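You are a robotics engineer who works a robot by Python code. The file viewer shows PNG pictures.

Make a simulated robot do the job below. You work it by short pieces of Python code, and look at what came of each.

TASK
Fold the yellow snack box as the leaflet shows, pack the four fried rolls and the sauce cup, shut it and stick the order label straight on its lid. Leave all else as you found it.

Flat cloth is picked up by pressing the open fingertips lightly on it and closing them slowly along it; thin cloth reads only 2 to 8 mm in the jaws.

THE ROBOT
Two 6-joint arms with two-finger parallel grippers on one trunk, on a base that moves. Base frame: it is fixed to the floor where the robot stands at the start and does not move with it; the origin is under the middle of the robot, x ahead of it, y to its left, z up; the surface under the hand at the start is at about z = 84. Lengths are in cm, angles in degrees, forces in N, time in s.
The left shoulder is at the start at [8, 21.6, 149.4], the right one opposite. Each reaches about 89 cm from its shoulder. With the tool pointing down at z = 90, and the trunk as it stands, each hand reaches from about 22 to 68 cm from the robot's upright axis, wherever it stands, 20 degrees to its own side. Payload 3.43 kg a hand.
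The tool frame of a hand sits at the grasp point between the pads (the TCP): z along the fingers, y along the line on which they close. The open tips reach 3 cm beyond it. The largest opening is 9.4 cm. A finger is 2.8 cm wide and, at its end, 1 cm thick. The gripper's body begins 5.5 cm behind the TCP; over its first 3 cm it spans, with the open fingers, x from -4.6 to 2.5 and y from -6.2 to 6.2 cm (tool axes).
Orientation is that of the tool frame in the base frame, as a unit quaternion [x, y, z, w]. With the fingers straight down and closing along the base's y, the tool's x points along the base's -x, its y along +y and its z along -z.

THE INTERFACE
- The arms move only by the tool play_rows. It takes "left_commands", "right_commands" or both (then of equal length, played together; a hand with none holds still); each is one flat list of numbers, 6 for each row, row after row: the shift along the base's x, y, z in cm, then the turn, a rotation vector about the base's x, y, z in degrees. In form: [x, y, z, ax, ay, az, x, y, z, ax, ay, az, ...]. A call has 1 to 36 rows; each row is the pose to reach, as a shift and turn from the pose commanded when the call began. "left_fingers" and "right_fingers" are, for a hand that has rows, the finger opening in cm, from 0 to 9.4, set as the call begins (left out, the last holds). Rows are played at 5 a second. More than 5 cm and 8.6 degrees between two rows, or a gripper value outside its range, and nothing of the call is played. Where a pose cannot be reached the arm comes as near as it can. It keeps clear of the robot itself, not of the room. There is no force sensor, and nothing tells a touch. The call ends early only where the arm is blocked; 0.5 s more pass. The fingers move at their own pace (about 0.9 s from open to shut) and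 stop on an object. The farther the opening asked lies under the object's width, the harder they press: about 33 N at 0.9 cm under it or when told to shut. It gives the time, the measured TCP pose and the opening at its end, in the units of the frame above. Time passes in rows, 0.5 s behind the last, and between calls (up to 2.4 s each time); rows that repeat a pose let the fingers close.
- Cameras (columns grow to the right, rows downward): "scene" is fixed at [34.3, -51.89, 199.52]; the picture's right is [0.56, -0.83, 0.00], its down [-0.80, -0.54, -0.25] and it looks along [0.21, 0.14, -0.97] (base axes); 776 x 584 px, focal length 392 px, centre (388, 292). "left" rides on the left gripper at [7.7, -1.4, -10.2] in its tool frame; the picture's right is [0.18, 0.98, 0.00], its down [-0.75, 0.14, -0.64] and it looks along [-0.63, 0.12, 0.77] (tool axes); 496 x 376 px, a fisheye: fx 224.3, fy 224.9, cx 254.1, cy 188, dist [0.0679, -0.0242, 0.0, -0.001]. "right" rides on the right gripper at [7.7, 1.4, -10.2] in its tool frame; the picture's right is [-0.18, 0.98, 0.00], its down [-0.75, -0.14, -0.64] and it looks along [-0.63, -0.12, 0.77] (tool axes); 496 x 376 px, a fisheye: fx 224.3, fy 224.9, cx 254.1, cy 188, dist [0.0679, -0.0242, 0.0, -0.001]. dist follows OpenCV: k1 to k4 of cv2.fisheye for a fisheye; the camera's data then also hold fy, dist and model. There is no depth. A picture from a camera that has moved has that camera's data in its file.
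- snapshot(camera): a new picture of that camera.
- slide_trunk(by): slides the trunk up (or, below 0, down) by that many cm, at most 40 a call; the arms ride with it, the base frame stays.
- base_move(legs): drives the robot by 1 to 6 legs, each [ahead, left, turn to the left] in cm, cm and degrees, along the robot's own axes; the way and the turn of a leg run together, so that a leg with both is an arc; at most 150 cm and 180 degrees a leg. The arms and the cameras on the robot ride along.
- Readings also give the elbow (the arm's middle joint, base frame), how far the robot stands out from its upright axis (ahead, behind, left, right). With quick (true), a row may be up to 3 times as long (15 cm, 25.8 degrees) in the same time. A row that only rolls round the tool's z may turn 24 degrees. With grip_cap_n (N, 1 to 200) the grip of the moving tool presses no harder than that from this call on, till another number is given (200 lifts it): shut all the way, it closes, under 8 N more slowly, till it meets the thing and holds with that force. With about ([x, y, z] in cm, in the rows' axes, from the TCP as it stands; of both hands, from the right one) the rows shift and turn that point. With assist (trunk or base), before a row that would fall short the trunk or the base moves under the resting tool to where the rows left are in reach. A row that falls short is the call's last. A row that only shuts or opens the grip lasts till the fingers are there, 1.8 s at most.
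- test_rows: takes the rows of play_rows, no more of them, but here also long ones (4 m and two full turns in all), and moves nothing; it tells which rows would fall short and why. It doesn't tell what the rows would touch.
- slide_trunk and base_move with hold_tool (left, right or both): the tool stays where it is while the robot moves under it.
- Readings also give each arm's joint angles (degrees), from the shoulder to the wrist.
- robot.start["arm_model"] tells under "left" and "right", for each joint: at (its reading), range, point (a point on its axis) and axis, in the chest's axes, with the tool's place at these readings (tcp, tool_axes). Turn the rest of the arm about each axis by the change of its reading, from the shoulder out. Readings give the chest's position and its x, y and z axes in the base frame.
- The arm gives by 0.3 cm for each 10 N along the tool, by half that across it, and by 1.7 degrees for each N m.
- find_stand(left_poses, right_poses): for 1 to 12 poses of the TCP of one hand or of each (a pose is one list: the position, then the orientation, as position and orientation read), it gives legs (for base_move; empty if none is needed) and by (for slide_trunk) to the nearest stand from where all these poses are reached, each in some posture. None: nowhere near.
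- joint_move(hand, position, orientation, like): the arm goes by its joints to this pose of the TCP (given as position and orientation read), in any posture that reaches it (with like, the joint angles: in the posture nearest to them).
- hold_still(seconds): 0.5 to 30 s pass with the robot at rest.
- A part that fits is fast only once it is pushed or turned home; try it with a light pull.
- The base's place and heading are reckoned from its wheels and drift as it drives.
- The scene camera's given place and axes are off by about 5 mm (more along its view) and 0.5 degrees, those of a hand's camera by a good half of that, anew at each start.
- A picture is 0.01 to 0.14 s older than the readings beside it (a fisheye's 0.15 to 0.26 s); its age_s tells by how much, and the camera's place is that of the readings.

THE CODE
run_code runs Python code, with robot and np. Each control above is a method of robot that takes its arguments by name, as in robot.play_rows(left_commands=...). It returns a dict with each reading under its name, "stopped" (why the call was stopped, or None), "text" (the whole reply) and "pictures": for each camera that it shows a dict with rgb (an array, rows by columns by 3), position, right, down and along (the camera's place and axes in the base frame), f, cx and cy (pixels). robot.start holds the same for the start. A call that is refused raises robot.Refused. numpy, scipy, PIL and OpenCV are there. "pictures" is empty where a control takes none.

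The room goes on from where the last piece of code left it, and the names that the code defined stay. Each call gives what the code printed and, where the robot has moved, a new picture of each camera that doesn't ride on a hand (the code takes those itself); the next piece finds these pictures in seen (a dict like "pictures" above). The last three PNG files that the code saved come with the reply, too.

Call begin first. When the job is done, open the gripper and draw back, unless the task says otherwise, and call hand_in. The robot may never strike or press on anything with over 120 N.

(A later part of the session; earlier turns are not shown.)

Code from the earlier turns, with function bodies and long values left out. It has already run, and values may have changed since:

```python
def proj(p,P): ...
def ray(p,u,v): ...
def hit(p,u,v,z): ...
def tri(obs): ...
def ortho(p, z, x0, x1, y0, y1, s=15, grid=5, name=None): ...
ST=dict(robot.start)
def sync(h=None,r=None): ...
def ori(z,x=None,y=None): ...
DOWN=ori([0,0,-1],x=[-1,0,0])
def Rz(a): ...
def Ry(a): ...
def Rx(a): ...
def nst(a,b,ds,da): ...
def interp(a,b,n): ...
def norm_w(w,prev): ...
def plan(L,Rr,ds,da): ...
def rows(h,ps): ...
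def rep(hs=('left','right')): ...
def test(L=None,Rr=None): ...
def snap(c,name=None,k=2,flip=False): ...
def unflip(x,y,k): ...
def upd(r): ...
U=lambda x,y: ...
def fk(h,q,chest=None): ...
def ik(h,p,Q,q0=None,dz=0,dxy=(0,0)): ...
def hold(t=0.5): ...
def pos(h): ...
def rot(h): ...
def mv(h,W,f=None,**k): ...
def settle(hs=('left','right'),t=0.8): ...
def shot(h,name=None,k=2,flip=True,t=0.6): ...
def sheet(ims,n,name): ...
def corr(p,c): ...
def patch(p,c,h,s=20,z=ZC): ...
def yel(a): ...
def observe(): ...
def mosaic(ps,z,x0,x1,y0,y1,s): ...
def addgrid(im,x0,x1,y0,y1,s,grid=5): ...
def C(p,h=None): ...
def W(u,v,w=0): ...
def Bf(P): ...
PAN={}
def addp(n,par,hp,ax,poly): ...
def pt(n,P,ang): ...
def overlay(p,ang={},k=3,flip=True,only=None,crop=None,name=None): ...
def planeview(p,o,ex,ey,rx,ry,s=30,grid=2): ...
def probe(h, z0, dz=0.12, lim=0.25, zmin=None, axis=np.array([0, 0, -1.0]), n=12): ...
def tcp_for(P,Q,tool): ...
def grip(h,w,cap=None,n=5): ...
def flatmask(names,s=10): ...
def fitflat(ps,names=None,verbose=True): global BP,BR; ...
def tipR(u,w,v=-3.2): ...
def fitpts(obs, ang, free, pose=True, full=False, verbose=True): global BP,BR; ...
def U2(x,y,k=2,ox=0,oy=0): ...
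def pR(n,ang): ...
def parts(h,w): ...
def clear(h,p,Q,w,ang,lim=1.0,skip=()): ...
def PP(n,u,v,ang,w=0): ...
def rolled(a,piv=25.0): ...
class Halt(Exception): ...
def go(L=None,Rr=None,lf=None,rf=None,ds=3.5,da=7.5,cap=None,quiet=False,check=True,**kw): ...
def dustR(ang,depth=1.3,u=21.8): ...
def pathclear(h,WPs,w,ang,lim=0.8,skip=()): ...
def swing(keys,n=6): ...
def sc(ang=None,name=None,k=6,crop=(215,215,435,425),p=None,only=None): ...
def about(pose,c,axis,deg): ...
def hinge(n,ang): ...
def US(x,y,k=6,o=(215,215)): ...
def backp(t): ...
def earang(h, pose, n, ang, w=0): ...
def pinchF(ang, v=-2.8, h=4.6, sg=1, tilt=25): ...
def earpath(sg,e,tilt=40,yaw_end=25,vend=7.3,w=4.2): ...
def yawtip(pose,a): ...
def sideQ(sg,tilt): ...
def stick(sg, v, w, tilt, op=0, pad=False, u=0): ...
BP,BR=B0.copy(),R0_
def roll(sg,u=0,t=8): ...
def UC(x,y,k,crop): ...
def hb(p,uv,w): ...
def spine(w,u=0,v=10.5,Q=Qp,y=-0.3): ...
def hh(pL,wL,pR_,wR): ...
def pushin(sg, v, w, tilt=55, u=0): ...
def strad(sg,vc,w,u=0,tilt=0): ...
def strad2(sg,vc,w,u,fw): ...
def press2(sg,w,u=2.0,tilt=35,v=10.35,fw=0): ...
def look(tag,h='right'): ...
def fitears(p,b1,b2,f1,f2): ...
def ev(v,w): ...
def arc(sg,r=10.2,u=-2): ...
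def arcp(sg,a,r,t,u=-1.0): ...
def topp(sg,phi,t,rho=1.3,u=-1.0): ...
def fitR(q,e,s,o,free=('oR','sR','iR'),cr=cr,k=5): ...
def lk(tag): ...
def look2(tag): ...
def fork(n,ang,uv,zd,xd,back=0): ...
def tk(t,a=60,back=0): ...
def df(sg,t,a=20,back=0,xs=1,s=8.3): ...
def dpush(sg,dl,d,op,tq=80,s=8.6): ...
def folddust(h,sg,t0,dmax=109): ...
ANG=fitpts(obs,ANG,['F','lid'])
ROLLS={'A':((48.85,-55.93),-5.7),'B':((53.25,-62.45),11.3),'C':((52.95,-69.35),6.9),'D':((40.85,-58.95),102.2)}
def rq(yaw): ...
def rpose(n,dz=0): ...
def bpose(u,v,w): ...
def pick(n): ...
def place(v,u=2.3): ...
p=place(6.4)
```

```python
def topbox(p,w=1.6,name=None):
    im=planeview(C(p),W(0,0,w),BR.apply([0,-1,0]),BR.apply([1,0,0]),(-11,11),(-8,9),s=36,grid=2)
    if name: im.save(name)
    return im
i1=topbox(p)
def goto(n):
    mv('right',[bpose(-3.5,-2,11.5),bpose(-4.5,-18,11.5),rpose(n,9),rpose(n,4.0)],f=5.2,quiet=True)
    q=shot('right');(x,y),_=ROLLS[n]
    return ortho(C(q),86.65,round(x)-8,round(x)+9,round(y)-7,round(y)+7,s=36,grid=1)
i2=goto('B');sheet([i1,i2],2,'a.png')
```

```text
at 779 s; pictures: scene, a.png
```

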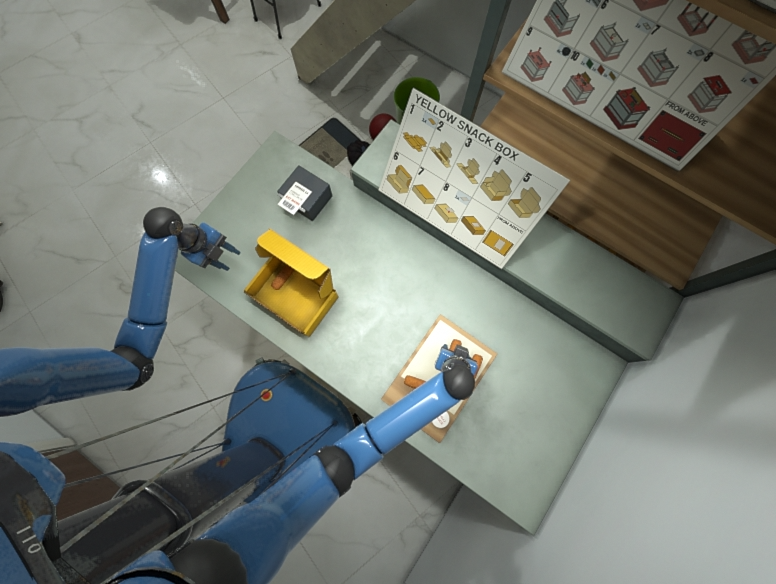

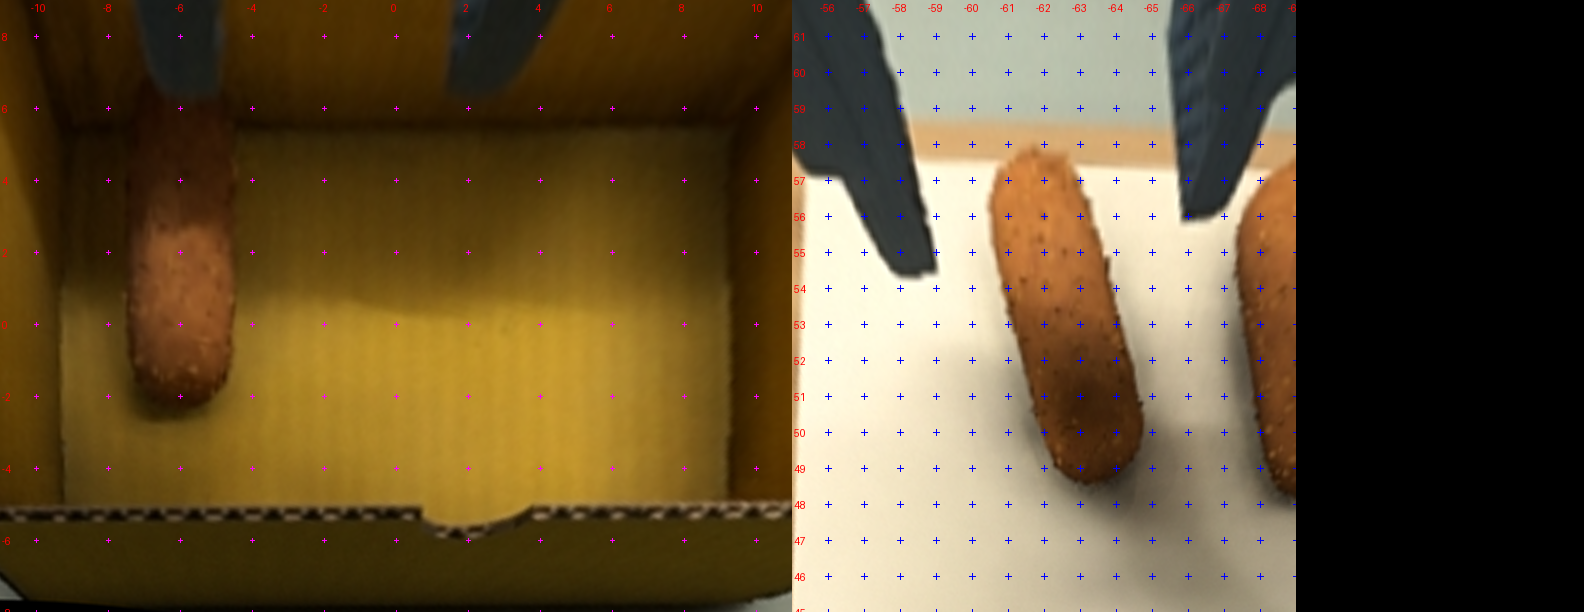

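```python
ROLLS['B']=((53.3,-62.55),11.8)
pick('B');p=place(1.85,u=2.6)
i1=topbox(p);i2=goto('C');sheet([i1,i2],2,'a.png')
```

```text
right p [ 52.37 -62.73  88.88] err [-0.07  0.    0.2 ] aerr [-0.1 -0.   0. ] w 5.17 j [22.9, 14.6, 0.0, 70.2, 13.3, -67.0, -37.9]
right width 2.98 t 785.6 
held 2.97
right p [ 43.38 -12.46  88.34] err [-0.19  0.03  0.4 ] aerr [-0.   0.1 -0.5] w 2.98 j [-47.8, 20.9, 0.0, 60.0, -17.8, -67.2, 53.8]
right width 3.35 t 794.4
at 802 s; pictures: scene, a.png
```

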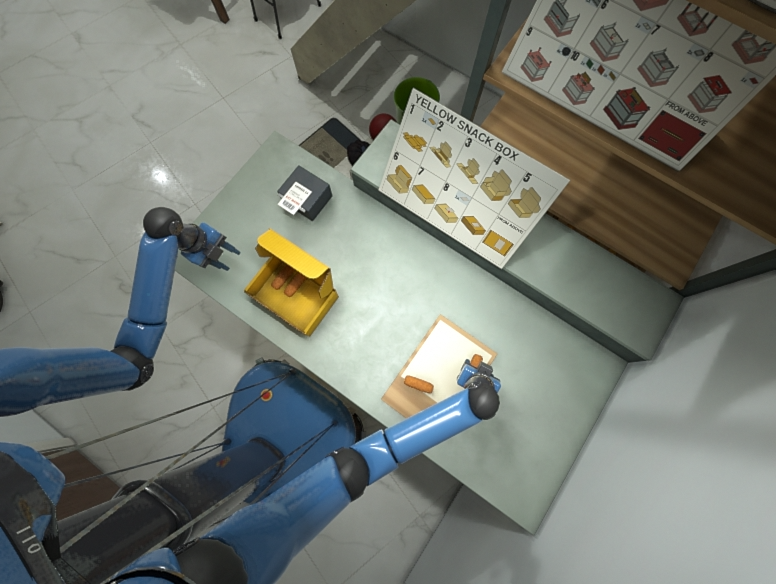

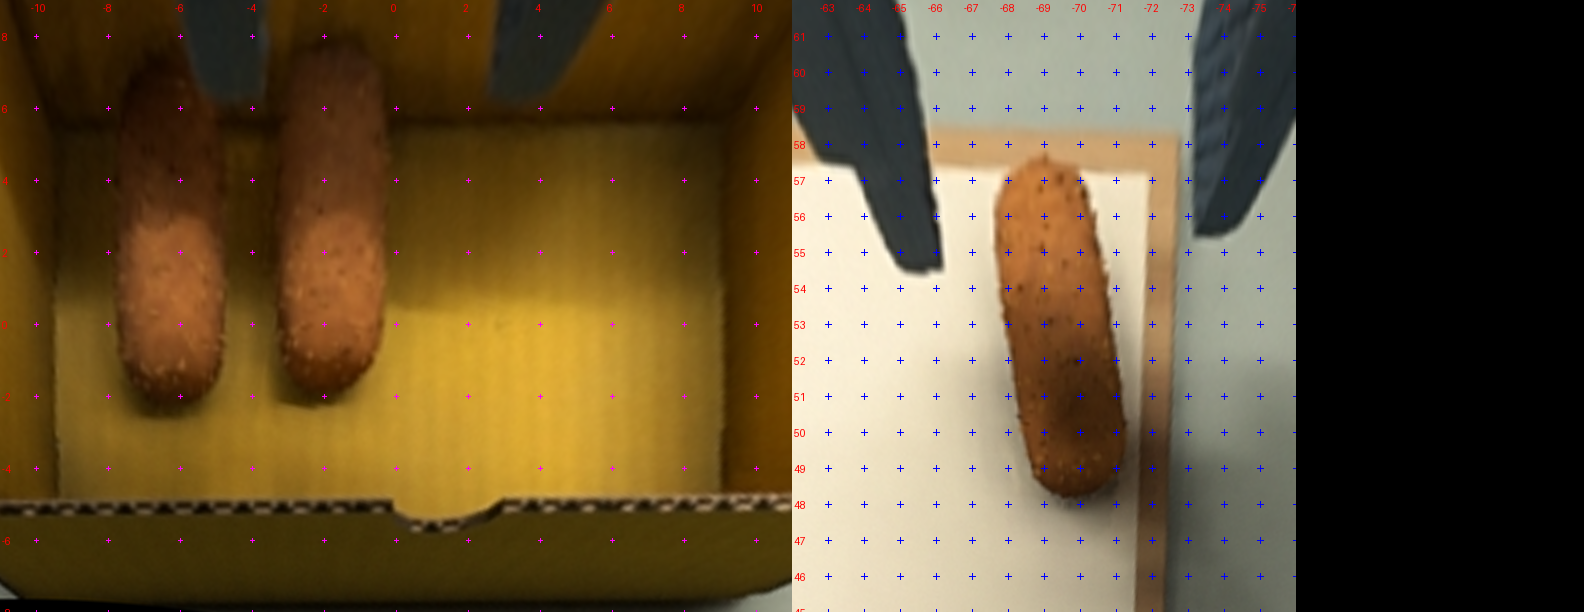

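```python
ROLLS['C']=((53.05,-69.42),7.0)
pick('C');p=place(-2.3,u=2.6)
i1=topbox(p)
mv('right',[bpose(-3.5,-4,11.5),bpose(-4.5,-18,11.5),rpose('D',9),rpose('D',4.0)],f=5.2)
q=shot('right','b.png',k=2);i2=ortho(C(q),86.65,33,50,-66,-52,s=36,grid=1);sheet([i1,i2],2,'a.png')
```

```text
right p [ 51.96 -69.54  88.5 ] err [-0.22 -0.01 -0.18] aerr [-0.3 -0.1 -0.3] w 5.14 j [30.1, 19.0, 0.0, 63.6, 14.1, -65.1, -40.8]
right width 2.97 t 807.0 
held 2.97
right p [ 43.61 -16.47  88.12] err [0.08 0.17 0.18] aerr [-0.2  0.1 -0.1] w 2.97 j [-44.2, 15.1, 0.0, 68.2, -16.5, -68.4, 48.9]
right width 3.45 t 816.3 
right p [ 40.92 -59.77  92.79] err [-0.12  0.04  0.01] aerr [ 0.1 -0.1 -0.1] w 5.15 j [27.7, 12.4, 0.0, 80.7, 17.5, -106.8, -126.7]
at 824 s; pictures: scene, b.png, a.png
```

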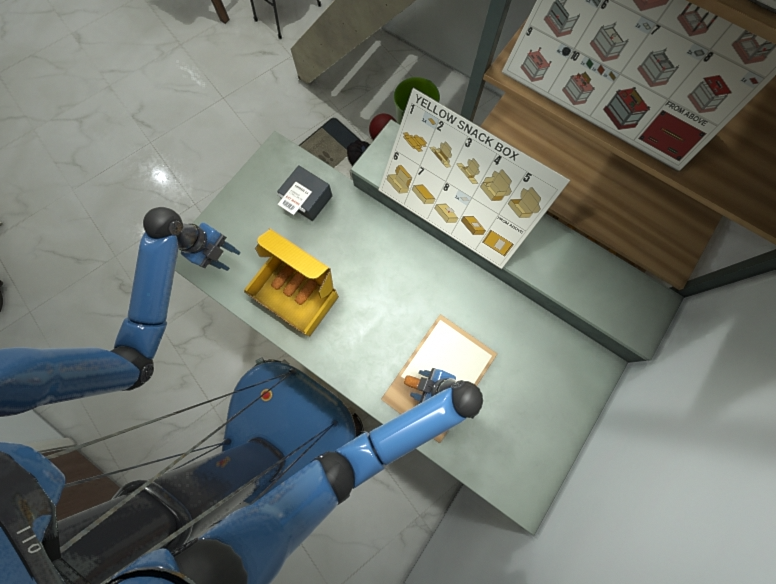

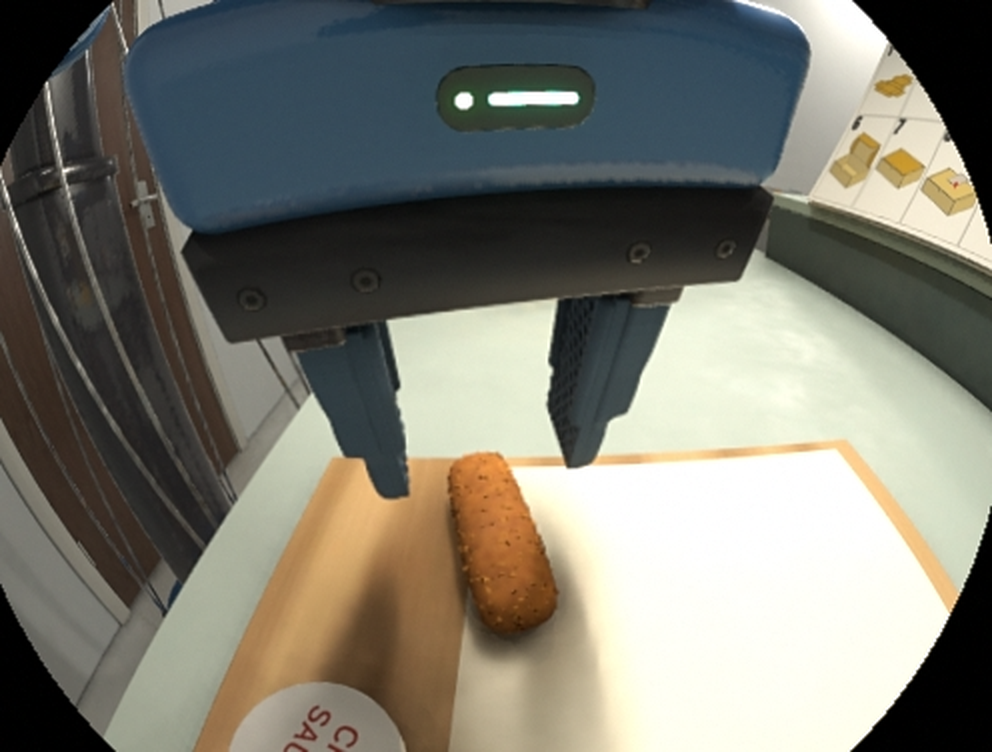

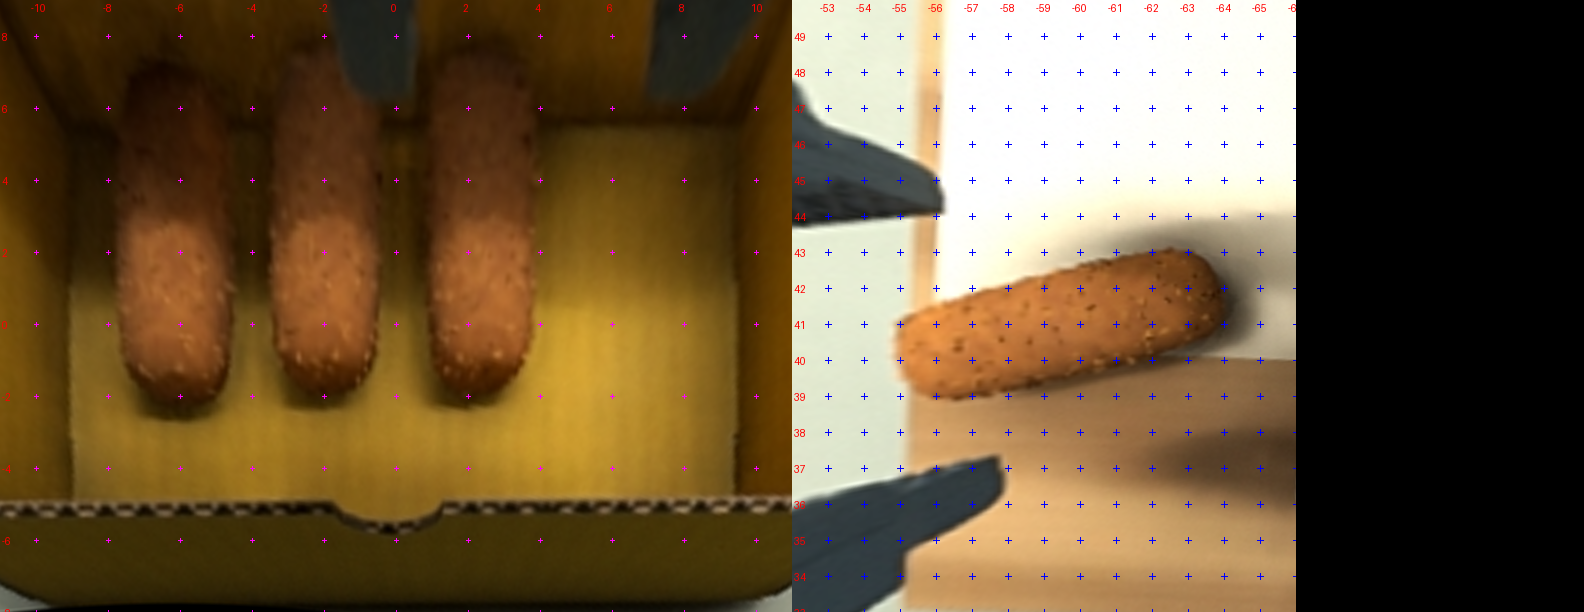

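```python
ROLLS['D']=((41.05,-59.15),102.2)
pick('D');p=place(-6.45,u=2.5)
i1=topbox(p)
Qc=Ry(-4)*DOWN
mv('right',[bpose(-3.5,-8,11.5),bpose(-4.5,-18,11.5),(np.array([37.5,-61,96.]),Qc)],f=7.5)
c1=shot('right','b.png',k=2)
mv('right',[(np.array([36.3,-68.5,95.]),Qc)])
c2=shot('right','c.png',k=2);i1.save('a.png')
```

```text
right p [ 41.17 -59.99  88.76] err [-0.07  0.02  0.08] aerr [-0.  -0.  -0.2] w 5.15 j [27.8, 13.7, 0.0, 71.6, 16.9, -99.3, -129.1]
right width 2.97 t 828.8 
held 2.97
right p [ 43.13 -20.72  88.21] err [-0.25  0.07  0.27] aerr [-0.1  0.1 -0. ] w 2.97 j [-40.3, 9.6, 0.0, 76.0, -15.3, -69.4, 44.3]
right width 3.35 t 838.0 
right p [ 37.49 -61.22  96.08] err [-0.01 -0.22  0.08] aerr [ 0.   0.1 -0.2] w 7.44 j [23.7, -1.2, 0.0, 105.8, 1.5, -100.9, -23.0]
right p [ 36.13 -68.51  95.03] err [-0.17 -0.01  0.03] aerr [-0.1 -0.  -0.2] w 7.44 j [35.1, 2.6, 0.0, 99.5, 2.2, -98.7, -34.3]
at 846 s; pictures: scene, b.png, c.png, a.png
```

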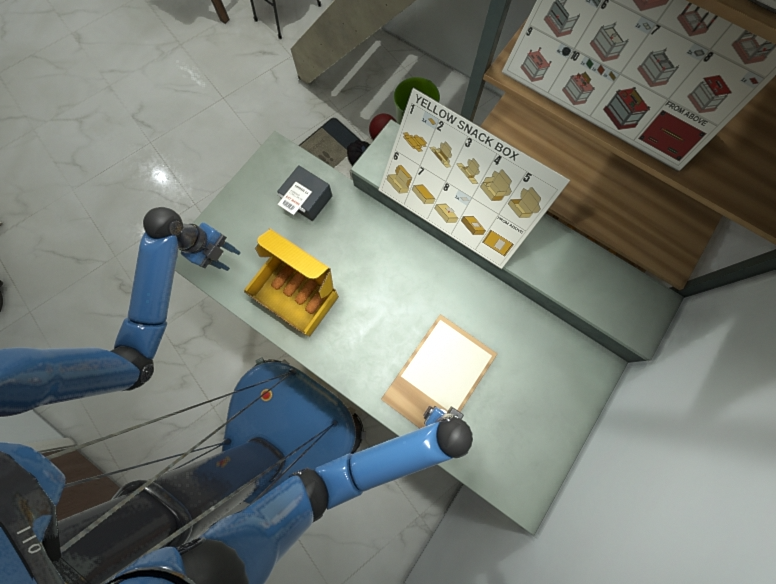

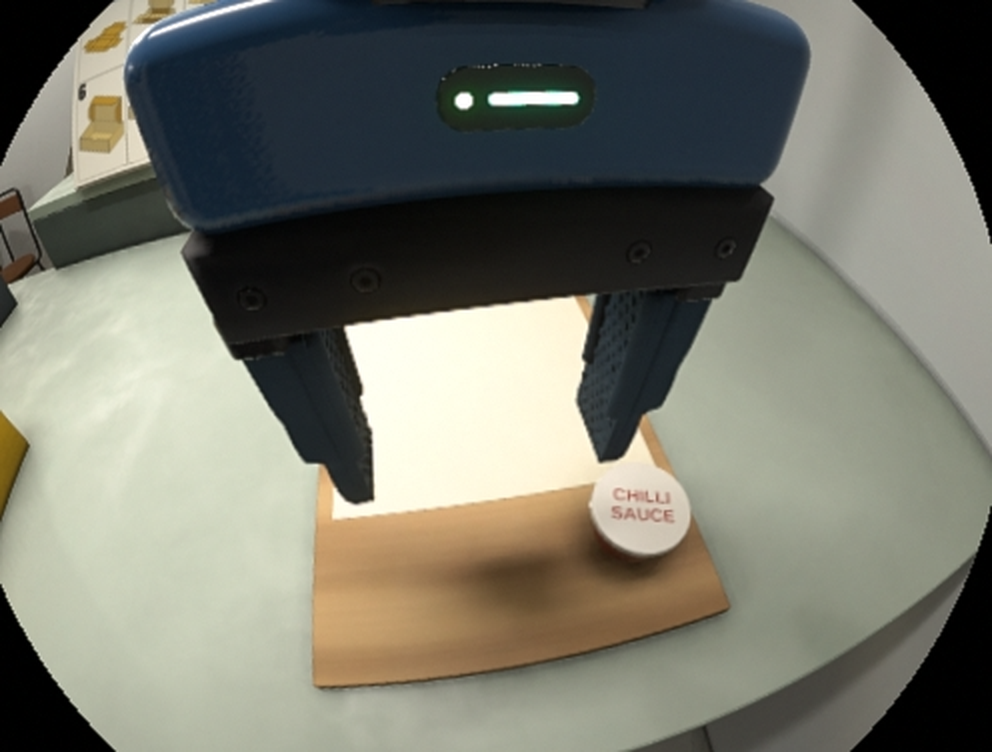

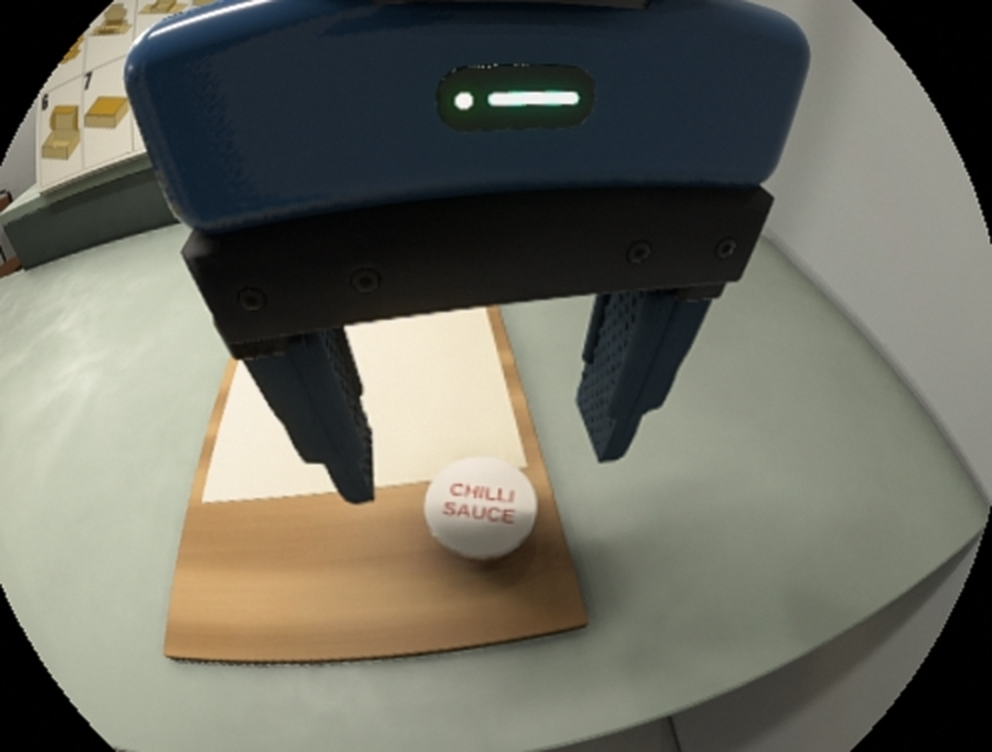

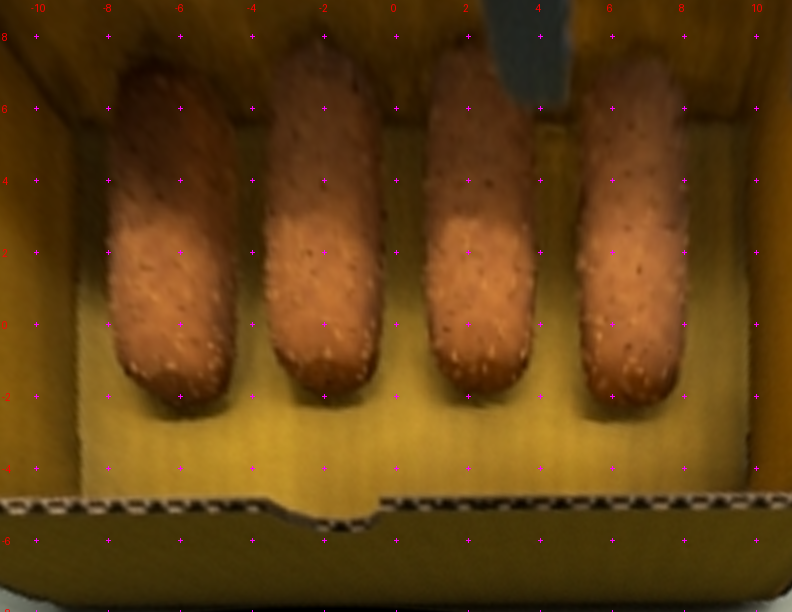

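```python
import inspect
print(tri([(C(c1),*U2(640,510,2)),(C(c2),*U2(481,507,2))]))
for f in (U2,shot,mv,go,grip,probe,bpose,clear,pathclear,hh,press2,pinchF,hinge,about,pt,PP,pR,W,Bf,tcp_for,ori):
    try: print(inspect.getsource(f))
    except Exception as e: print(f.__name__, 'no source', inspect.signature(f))
print(ANG); print(PAN)
rep()
```

```text
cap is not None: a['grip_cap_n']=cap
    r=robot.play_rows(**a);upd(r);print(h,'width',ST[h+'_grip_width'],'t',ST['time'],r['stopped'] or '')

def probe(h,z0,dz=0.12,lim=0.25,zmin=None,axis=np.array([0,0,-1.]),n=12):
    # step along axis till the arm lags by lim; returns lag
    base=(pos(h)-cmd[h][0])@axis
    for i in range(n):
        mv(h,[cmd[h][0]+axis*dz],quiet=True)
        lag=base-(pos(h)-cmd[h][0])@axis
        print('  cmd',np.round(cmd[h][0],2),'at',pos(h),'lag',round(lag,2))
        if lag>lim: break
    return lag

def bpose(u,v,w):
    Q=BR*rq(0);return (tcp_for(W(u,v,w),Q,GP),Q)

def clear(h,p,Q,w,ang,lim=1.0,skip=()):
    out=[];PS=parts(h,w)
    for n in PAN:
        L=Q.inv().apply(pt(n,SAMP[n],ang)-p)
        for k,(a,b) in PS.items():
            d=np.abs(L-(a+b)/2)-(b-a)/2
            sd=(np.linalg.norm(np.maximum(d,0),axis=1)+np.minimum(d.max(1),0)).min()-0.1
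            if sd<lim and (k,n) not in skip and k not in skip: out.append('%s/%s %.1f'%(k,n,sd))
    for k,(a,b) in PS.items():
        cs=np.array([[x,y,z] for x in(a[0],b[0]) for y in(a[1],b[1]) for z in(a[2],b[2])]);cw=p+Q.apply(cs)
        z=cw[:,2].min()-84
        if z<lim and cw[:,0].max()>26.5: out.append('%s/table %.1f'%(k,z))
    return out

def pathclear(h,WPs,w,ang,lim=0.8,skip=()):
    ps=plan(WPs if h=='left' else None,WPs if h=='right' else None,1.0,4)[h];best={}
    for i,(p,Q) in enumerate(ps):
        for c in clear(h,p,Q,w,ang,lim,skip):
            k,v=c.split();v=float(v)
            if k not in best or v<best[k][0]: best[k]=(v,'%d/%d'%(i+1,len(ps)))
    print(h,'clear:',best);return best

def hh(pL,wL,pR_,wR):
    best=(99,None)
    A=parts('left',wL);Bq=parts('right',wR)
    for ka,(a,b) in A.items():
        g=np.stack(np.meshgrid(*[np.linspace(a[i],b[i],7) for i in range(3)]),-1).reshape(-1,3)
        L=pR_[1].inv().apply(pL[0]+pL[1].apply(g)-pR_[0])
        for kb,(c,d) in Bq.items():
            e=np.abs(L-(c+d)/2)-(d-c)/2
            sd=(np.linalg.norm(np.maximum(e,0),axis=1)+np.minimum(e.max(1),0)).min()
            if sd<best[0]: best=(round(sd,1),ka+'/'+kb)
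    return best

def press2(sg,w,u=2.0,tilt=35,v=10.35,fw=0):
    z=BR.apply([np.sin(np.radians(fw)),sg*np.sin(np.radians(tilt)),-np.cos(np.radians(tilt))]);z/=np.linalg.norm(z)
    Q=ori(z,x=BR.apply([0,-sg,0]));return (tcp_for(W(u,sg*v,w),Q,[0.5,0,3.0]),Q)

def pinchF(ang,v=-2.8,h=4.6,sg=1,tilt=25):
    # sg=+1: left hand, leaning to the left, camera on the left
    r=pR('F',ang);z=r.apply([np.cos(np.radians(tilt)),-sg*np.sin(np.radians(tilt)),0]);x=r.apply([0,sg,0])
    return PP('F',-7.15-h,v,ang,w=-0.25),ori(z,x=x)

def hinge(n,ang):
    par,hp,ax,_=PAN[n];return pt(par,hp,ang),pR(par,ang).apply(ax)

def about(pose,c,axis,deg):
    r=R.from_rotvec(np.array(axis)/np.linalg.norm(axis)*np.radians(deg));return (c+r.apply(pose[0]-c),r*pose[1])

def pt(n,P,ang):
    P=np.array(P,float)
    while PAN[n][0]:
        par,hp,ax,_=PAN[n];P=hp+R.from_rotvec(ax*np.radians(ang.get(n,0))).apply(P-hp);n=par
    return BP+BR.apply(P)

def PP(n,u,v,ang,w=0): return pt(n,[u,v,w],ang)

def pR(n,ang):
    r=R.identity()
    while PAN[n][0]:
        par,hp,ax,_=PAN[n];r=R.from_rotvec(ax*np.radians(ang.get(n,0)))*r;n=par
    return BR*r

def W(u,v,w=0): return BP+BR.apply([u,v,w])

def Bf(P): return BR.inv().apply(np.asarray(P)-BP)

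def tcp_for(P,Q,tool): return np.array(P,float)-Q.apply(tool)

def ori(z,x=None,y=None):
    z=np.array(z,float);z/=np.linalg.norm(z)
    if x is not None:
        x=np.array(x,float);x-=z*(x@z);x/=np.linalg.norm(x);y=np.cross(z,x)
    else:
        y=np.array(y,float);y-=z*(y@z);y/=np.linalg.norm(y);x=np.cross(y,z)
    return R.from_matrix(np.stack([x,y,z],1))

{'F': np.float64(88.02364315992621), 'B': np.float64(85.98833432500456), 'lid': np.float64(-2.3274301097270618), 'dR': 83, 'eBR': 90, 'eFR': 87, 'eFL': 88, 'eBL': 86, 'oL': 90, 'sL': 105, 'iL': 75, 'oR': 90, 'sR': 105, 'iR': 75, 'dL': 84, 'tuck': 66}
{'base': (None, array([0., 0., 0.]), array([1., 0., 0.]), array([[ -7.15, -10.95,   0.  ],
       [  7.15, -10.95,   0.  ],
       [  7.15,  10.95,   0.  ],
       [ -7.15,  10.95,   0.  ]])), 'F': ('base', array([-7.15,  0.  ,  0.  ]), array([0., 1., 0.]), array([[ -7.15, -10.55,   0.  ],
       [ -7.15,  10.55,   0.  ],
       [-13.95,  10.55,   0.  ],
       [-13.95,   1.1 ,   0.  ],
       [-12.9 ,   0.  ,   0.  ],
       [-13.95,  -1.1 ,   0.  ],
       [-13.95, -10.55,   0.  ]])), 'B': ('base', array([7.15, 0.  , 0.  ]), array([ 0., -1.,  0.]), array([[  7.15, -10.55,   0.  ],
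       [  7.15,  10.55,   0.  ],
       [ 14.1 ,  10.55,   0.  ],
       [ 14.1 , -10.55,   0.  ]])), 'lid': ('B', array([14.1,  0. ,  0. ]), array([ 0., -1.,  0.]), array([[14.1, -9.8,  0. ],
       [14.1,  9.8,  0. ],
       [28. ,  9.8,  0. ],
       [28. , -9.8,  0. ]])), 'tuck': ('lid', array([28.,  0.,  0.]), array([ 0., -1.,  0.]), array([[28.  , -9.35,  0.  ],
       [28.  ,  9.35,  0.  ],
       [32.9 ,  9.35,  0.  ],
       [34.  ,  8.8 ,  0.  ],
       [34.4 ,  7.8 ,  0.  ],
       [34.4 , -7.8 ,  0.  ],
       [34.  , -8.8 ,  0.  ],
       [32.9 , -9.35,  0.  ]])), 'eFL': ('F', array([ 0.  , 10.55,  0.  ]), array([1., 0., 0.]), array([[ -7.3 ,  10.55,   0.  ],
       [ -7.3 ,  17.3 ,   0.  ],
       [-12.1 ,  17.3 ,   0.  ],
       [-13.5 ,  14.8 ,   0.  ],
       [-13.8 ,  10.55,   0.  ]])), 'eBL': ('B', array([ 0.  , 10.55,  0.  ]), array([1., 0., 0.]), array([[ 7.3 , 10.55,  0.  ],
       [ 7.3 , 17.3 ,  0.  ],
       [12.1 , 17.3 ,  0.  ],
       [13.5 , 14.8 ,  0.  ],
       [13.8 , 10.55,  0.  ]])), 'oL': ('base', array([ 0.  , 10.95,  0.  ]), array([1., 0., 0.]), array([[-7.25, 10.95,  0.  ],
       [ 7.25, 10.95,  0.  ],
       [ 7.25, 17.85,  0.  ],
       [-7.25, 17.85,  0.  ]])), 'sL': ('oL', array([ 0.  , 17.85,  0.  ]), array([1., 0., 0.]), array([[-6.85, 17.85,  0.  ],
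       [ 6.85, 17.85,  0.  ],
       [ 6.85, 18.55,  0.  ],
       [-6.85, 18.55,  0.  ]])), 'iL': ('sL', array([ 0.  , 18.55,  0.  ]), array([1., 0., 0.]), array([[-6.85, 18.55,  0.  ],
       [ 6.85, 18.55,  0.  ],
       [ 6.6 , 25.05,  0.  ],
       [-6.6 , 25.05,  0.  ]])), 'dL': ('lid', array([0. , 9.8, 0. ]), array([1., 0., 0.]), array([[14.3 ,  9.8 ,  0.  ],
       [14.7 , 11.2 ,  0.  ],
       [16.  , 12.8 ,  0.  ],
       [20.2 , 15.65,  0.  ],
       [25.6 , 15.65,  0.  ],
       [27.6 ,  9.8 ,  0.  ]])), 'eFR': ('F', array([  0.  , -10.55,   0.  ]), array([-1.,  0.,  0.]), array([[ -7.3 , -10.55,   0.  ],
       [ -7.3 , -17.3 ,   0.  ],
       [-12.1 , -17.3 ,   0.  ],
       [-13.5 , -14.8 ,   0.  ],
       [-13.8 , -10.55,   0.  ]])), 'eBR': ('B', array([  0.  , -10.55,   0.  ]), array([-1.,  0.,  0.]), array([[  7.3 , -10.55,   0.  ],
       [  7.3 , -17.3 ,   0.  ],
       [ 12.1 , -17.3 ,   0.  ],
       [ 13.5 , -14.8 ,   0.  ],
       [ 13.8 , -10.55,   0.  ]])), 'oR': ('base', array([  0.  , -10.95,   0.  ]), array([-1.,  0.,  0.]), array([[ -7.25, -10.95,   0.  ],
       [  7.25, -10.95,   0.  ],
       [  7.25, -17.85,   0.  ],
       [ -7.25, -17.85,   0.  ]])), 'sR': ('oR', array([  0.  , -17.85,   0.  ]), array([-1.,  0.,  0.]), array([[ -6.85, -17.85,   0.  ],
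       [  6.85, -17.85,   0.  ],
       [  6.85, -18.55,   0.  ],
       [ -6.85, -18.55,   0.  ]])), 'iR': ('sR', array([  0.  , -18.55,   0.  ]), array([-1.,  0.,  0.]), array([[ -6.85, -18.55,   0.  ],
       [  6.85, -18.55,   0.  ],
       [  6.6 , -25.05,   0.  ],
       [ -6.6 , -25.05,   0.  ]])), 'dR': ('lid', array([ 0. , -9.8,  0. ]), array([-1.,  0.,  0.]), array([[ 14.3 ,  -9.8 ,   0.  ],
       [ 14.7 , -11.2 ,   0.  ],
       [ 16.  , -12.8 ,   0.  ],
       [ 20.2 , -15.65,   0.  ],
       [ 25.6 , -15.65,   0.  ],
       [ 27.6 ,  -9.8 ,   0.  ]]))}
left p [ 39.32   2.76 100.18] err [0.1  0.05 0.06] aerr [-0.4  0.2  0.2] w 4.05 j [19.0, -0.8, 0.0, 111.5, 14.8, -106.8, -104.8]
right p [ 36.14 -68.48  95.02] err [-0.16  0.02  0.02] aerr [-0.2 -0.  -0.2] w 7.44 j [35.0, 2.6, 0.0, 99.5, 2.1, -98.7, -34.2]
at 846 s; pictures: none, as the robot has not moved
```

```python
print(tri([(C(c1),*U2(640,510,2)),(C(c2),*U2(481,507,2))]))
c3=shot('right','c3.png',2,True,0.5)
```

```text
(array([ 36.58746538, -68.69757066,  86.91646826]), [0.5749100765280308, 0.6256124749071563])
at 846 s; pictures: scene, c3.png
```

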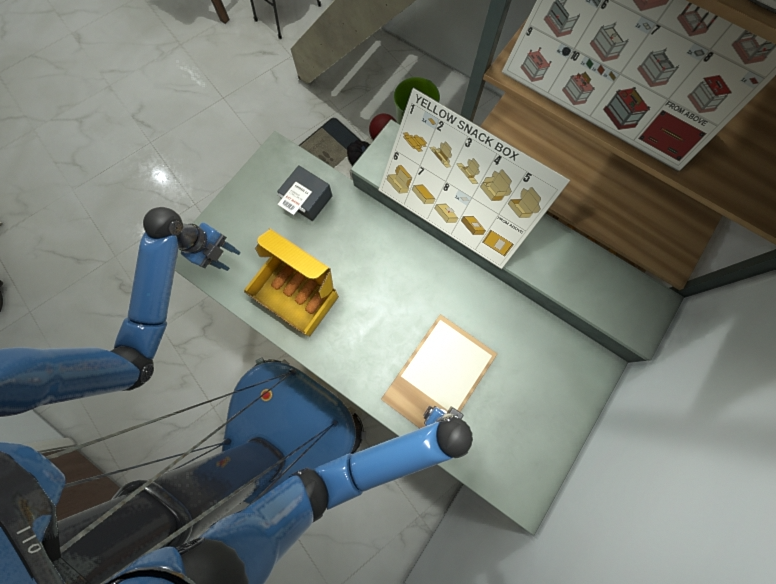

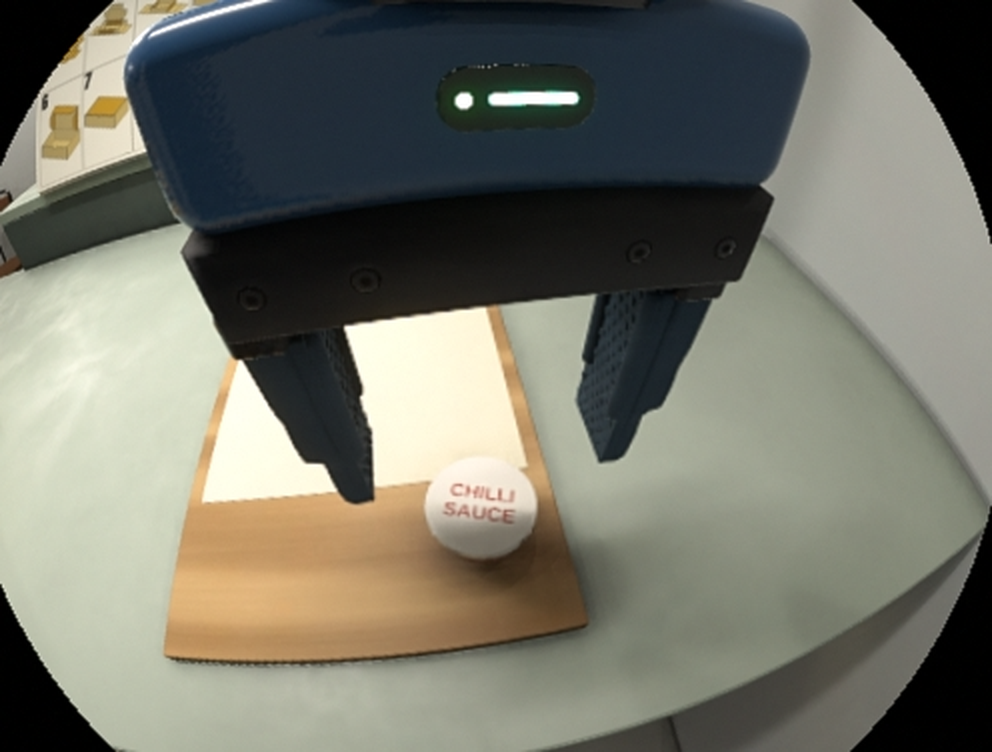

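```python
print(C(c1)['position'],C(c2)['position'])
ims=[]
for z in (87.0,88.0):
    for p in (c1,c3):
        ims.append(ortho(C(p),z,32,41,-73,-64,s=45,grid=1))
sheet(ims,2,'cupo.png')
```

```text
[ 28.79291927 -59.75810968 106.04774714] [ 27.45291751 -67.17740945 104.79766759]
at 846 s; pictures: cupo.png
```

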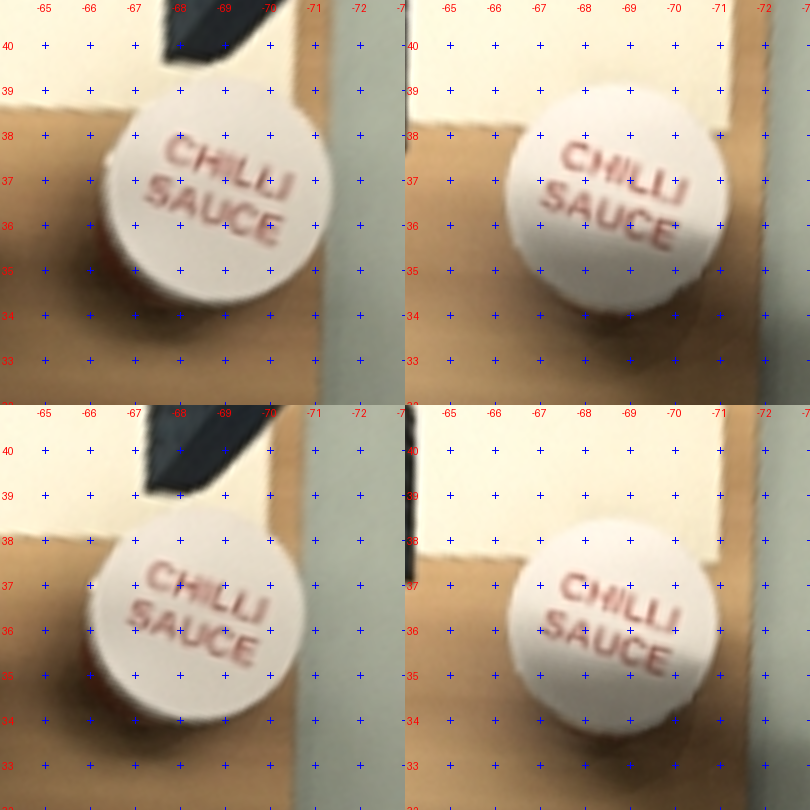

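```python
Qc=Ry(-4)*DOWN
mv('right',[(np.array([36.6,-68.68,91.5]),Qc),(np.array([36.6,-68.68,88.7]),Qc)],ds=1.5)
c4=shot('right','c4.png',2,True,0.6)
```

```text
right p [ 36.66 -68.62  88.78] err [0.06 0.06 0.08] aerr [-0.2 -0.  -0.2] w 7.44 j [34.7, 3.3, 0.0, 87.5, 2.1, -87.4, -34.4]
at 848 s; pictures: scene, c4.png
```

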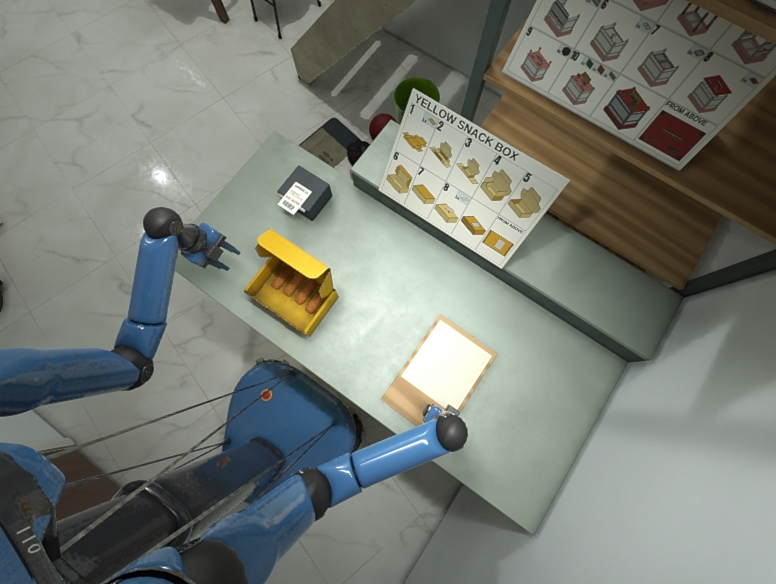

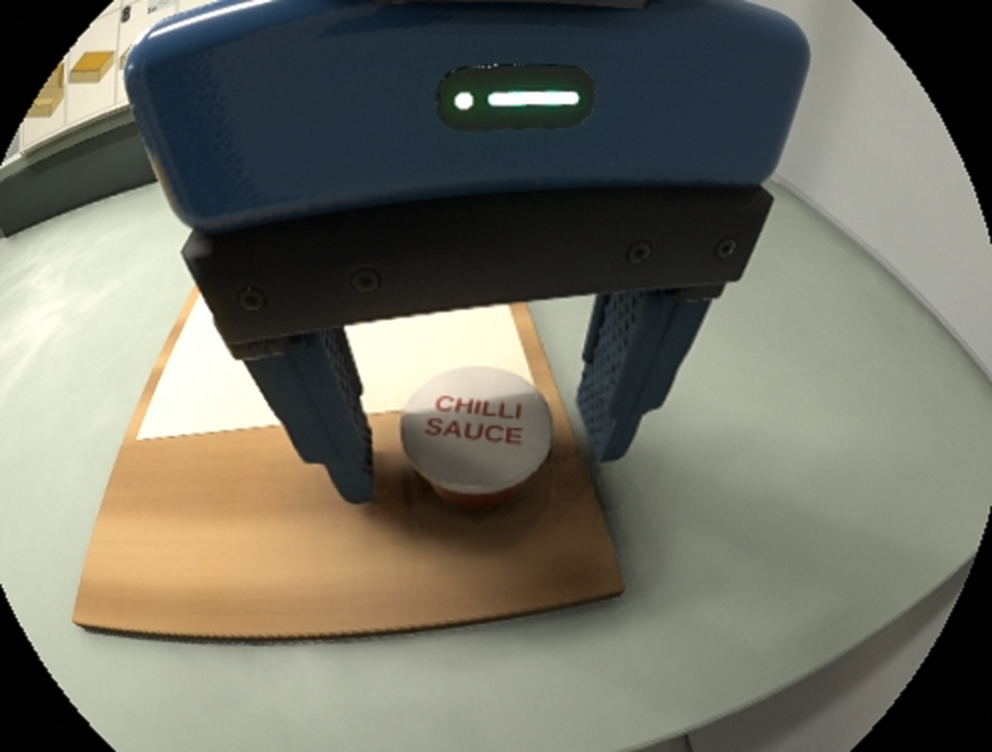

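```python
print(tri([(C(c1),*U2(640,510,2)),(C(c3),*U2(481,507,2)),(C(c4),*U2(476,424,2))]))
ims=[ortho(C(c4),z,32,41,-73,-64,s=45,grid=1) for z in (87.0,87.5)]
sheet(ims,2,'cupo.png')
grip('right',0,7,9)
print(ST['right_grip_width'])
c5=shot('right','c5.png',2,True,0.6)
```

```text
(array([ 36.48761254, -68.59551177,  87.17659836]), [0.4981885618303967, 1.1565671016733272, 1.0091332601784728])
right width 4.83 t 852.3 
4.83
at 853 s; pictures: scene, cupo.png, c5.png
```

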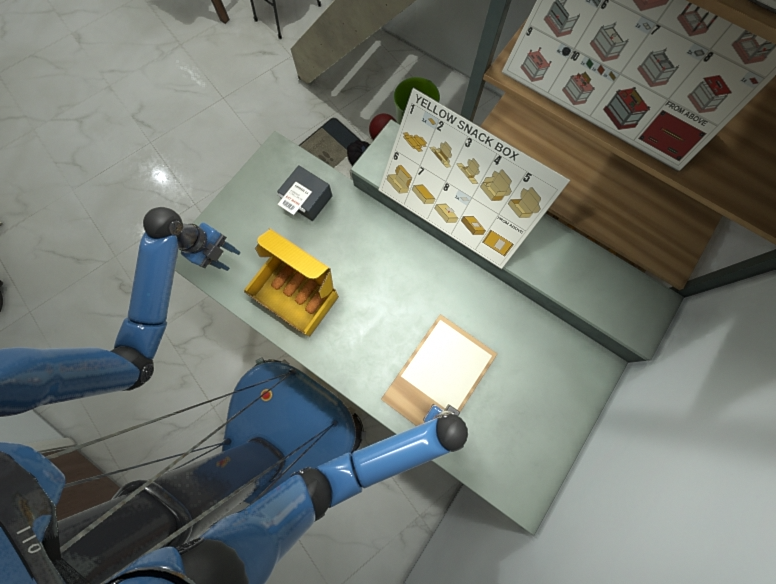

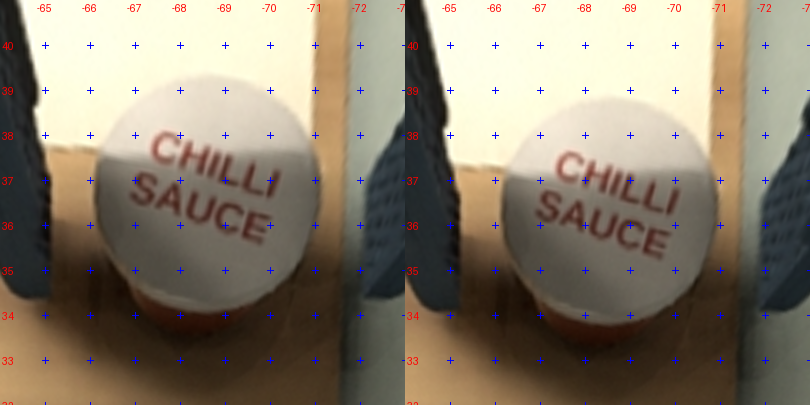

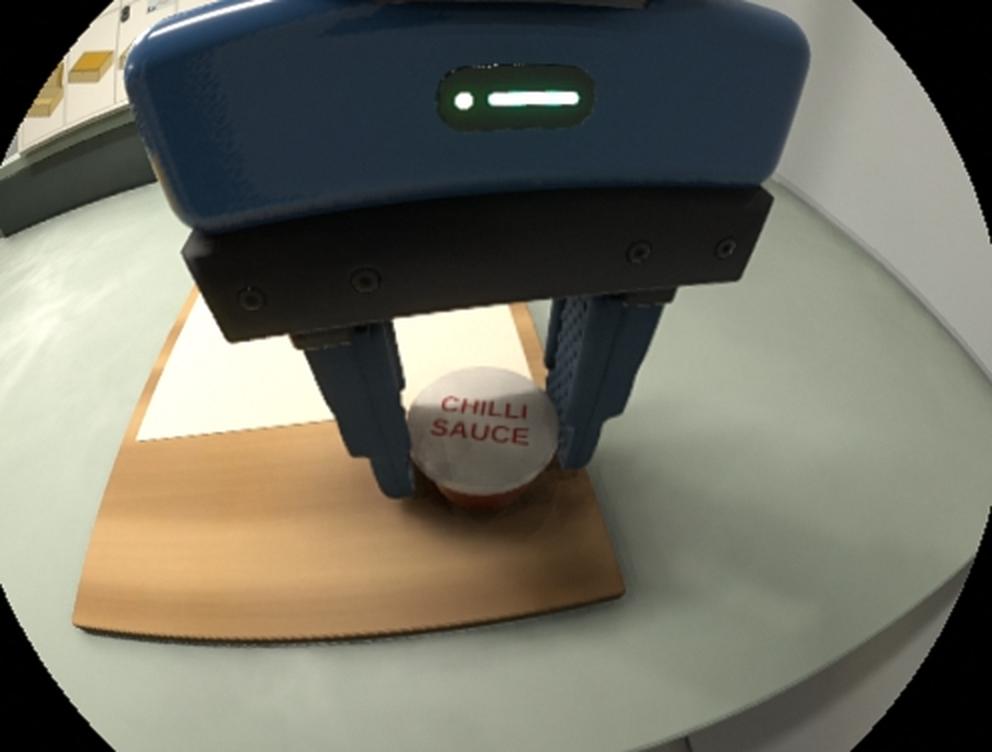

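```python
mv('right',[np.array([36.6,-68.68,91.5])],ds=1.0)
c6=shot('right','c6.png',2,True,0.5)
Qb=BR*Qc
def cupT(u,v,wb): # TCP for cup centre at (u,v), its bottom at w=wb
    return (W(u,v,wb)+np.array([0.25,0,3.58]),Qb)
WP=[(np.array([36.6,-68.68,96.5]),Qc),cupT(-4.6,-22,8.8),cupT(-4.6,-0.15,8.8)]
pathclear('right',WP,4.83,ANG,1.5)
print(test(None,WP))
for wb in (8.8,6,3,0.1):
    print(wb,clear('right',*cupT(-3.9,-0.15,wb),5.6,ANG,1.5))
```

```text
right p [ 36.56 -68.67  91.53] err [-0.04  0.01  0.03] aerr [-0.1  0.1 -0.3] w 4.83 j [34.7, 2.9, 0.0, 93.0, 2.0, -92.5, -34.2]
right clear: {}
every row is in reach
{'stopped': None, 'text': 'every row is in reach', 'every row is in reach': '', 'pictures': {}}
8.8 []
6 []
3 []
0.1 ['tip+/base 0.5', 'tip-/base 0.5', 'tip+/table 0.7', 'tip-/table 0.7']
at 854 s; pictures: scene, c6.png
```

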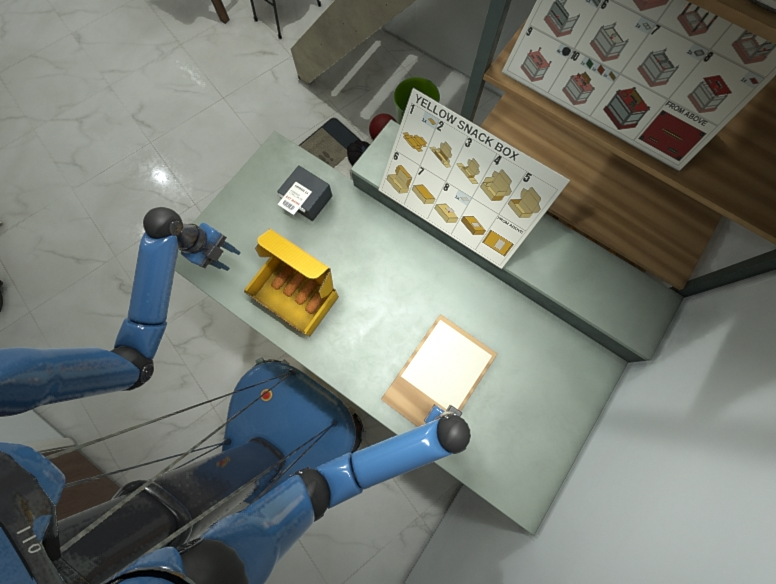

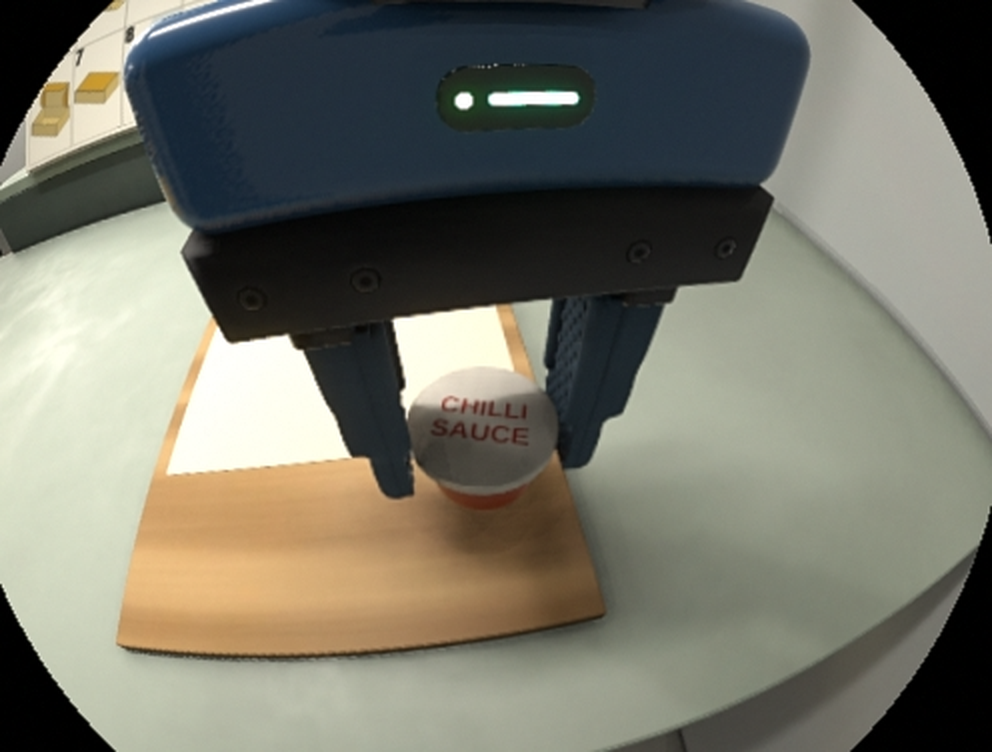

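```python
mv('right',WP,ds=2.5)
c7=shot('right','c7.png',2,True,0.6)
overlay(C(c7),ANG,2,None,None,'c7o.png')
```

```text
right p [ 37.23 -14.32  96.74] err [-0.25  0.1   0.25] aerr [-0.5  0.2 -0.2] w 4.83 j [-46.2, 16.7, 0.0, 84.1, -3.2, -98.5, 46.5]
Traceback (most recent call last):
  File "code165", line 3, in <module>
    overlay(C(c7),ANG,2,None,None,'c7o.png')
    ~~~~~~~^^^^^^^^^^^^^^^^^^^^^^^^^^^^^^^^^
  File "code14", line 34, in overlay
    if crop: im=im.crop([c*k for c in crop])
                ~~~~~~~^^^^^^^^^^^^^^^^^^^^^
ValueError: Coordinate 'lower' is less than 'upper'
at 860 s; pictures: scene, c7.png
```

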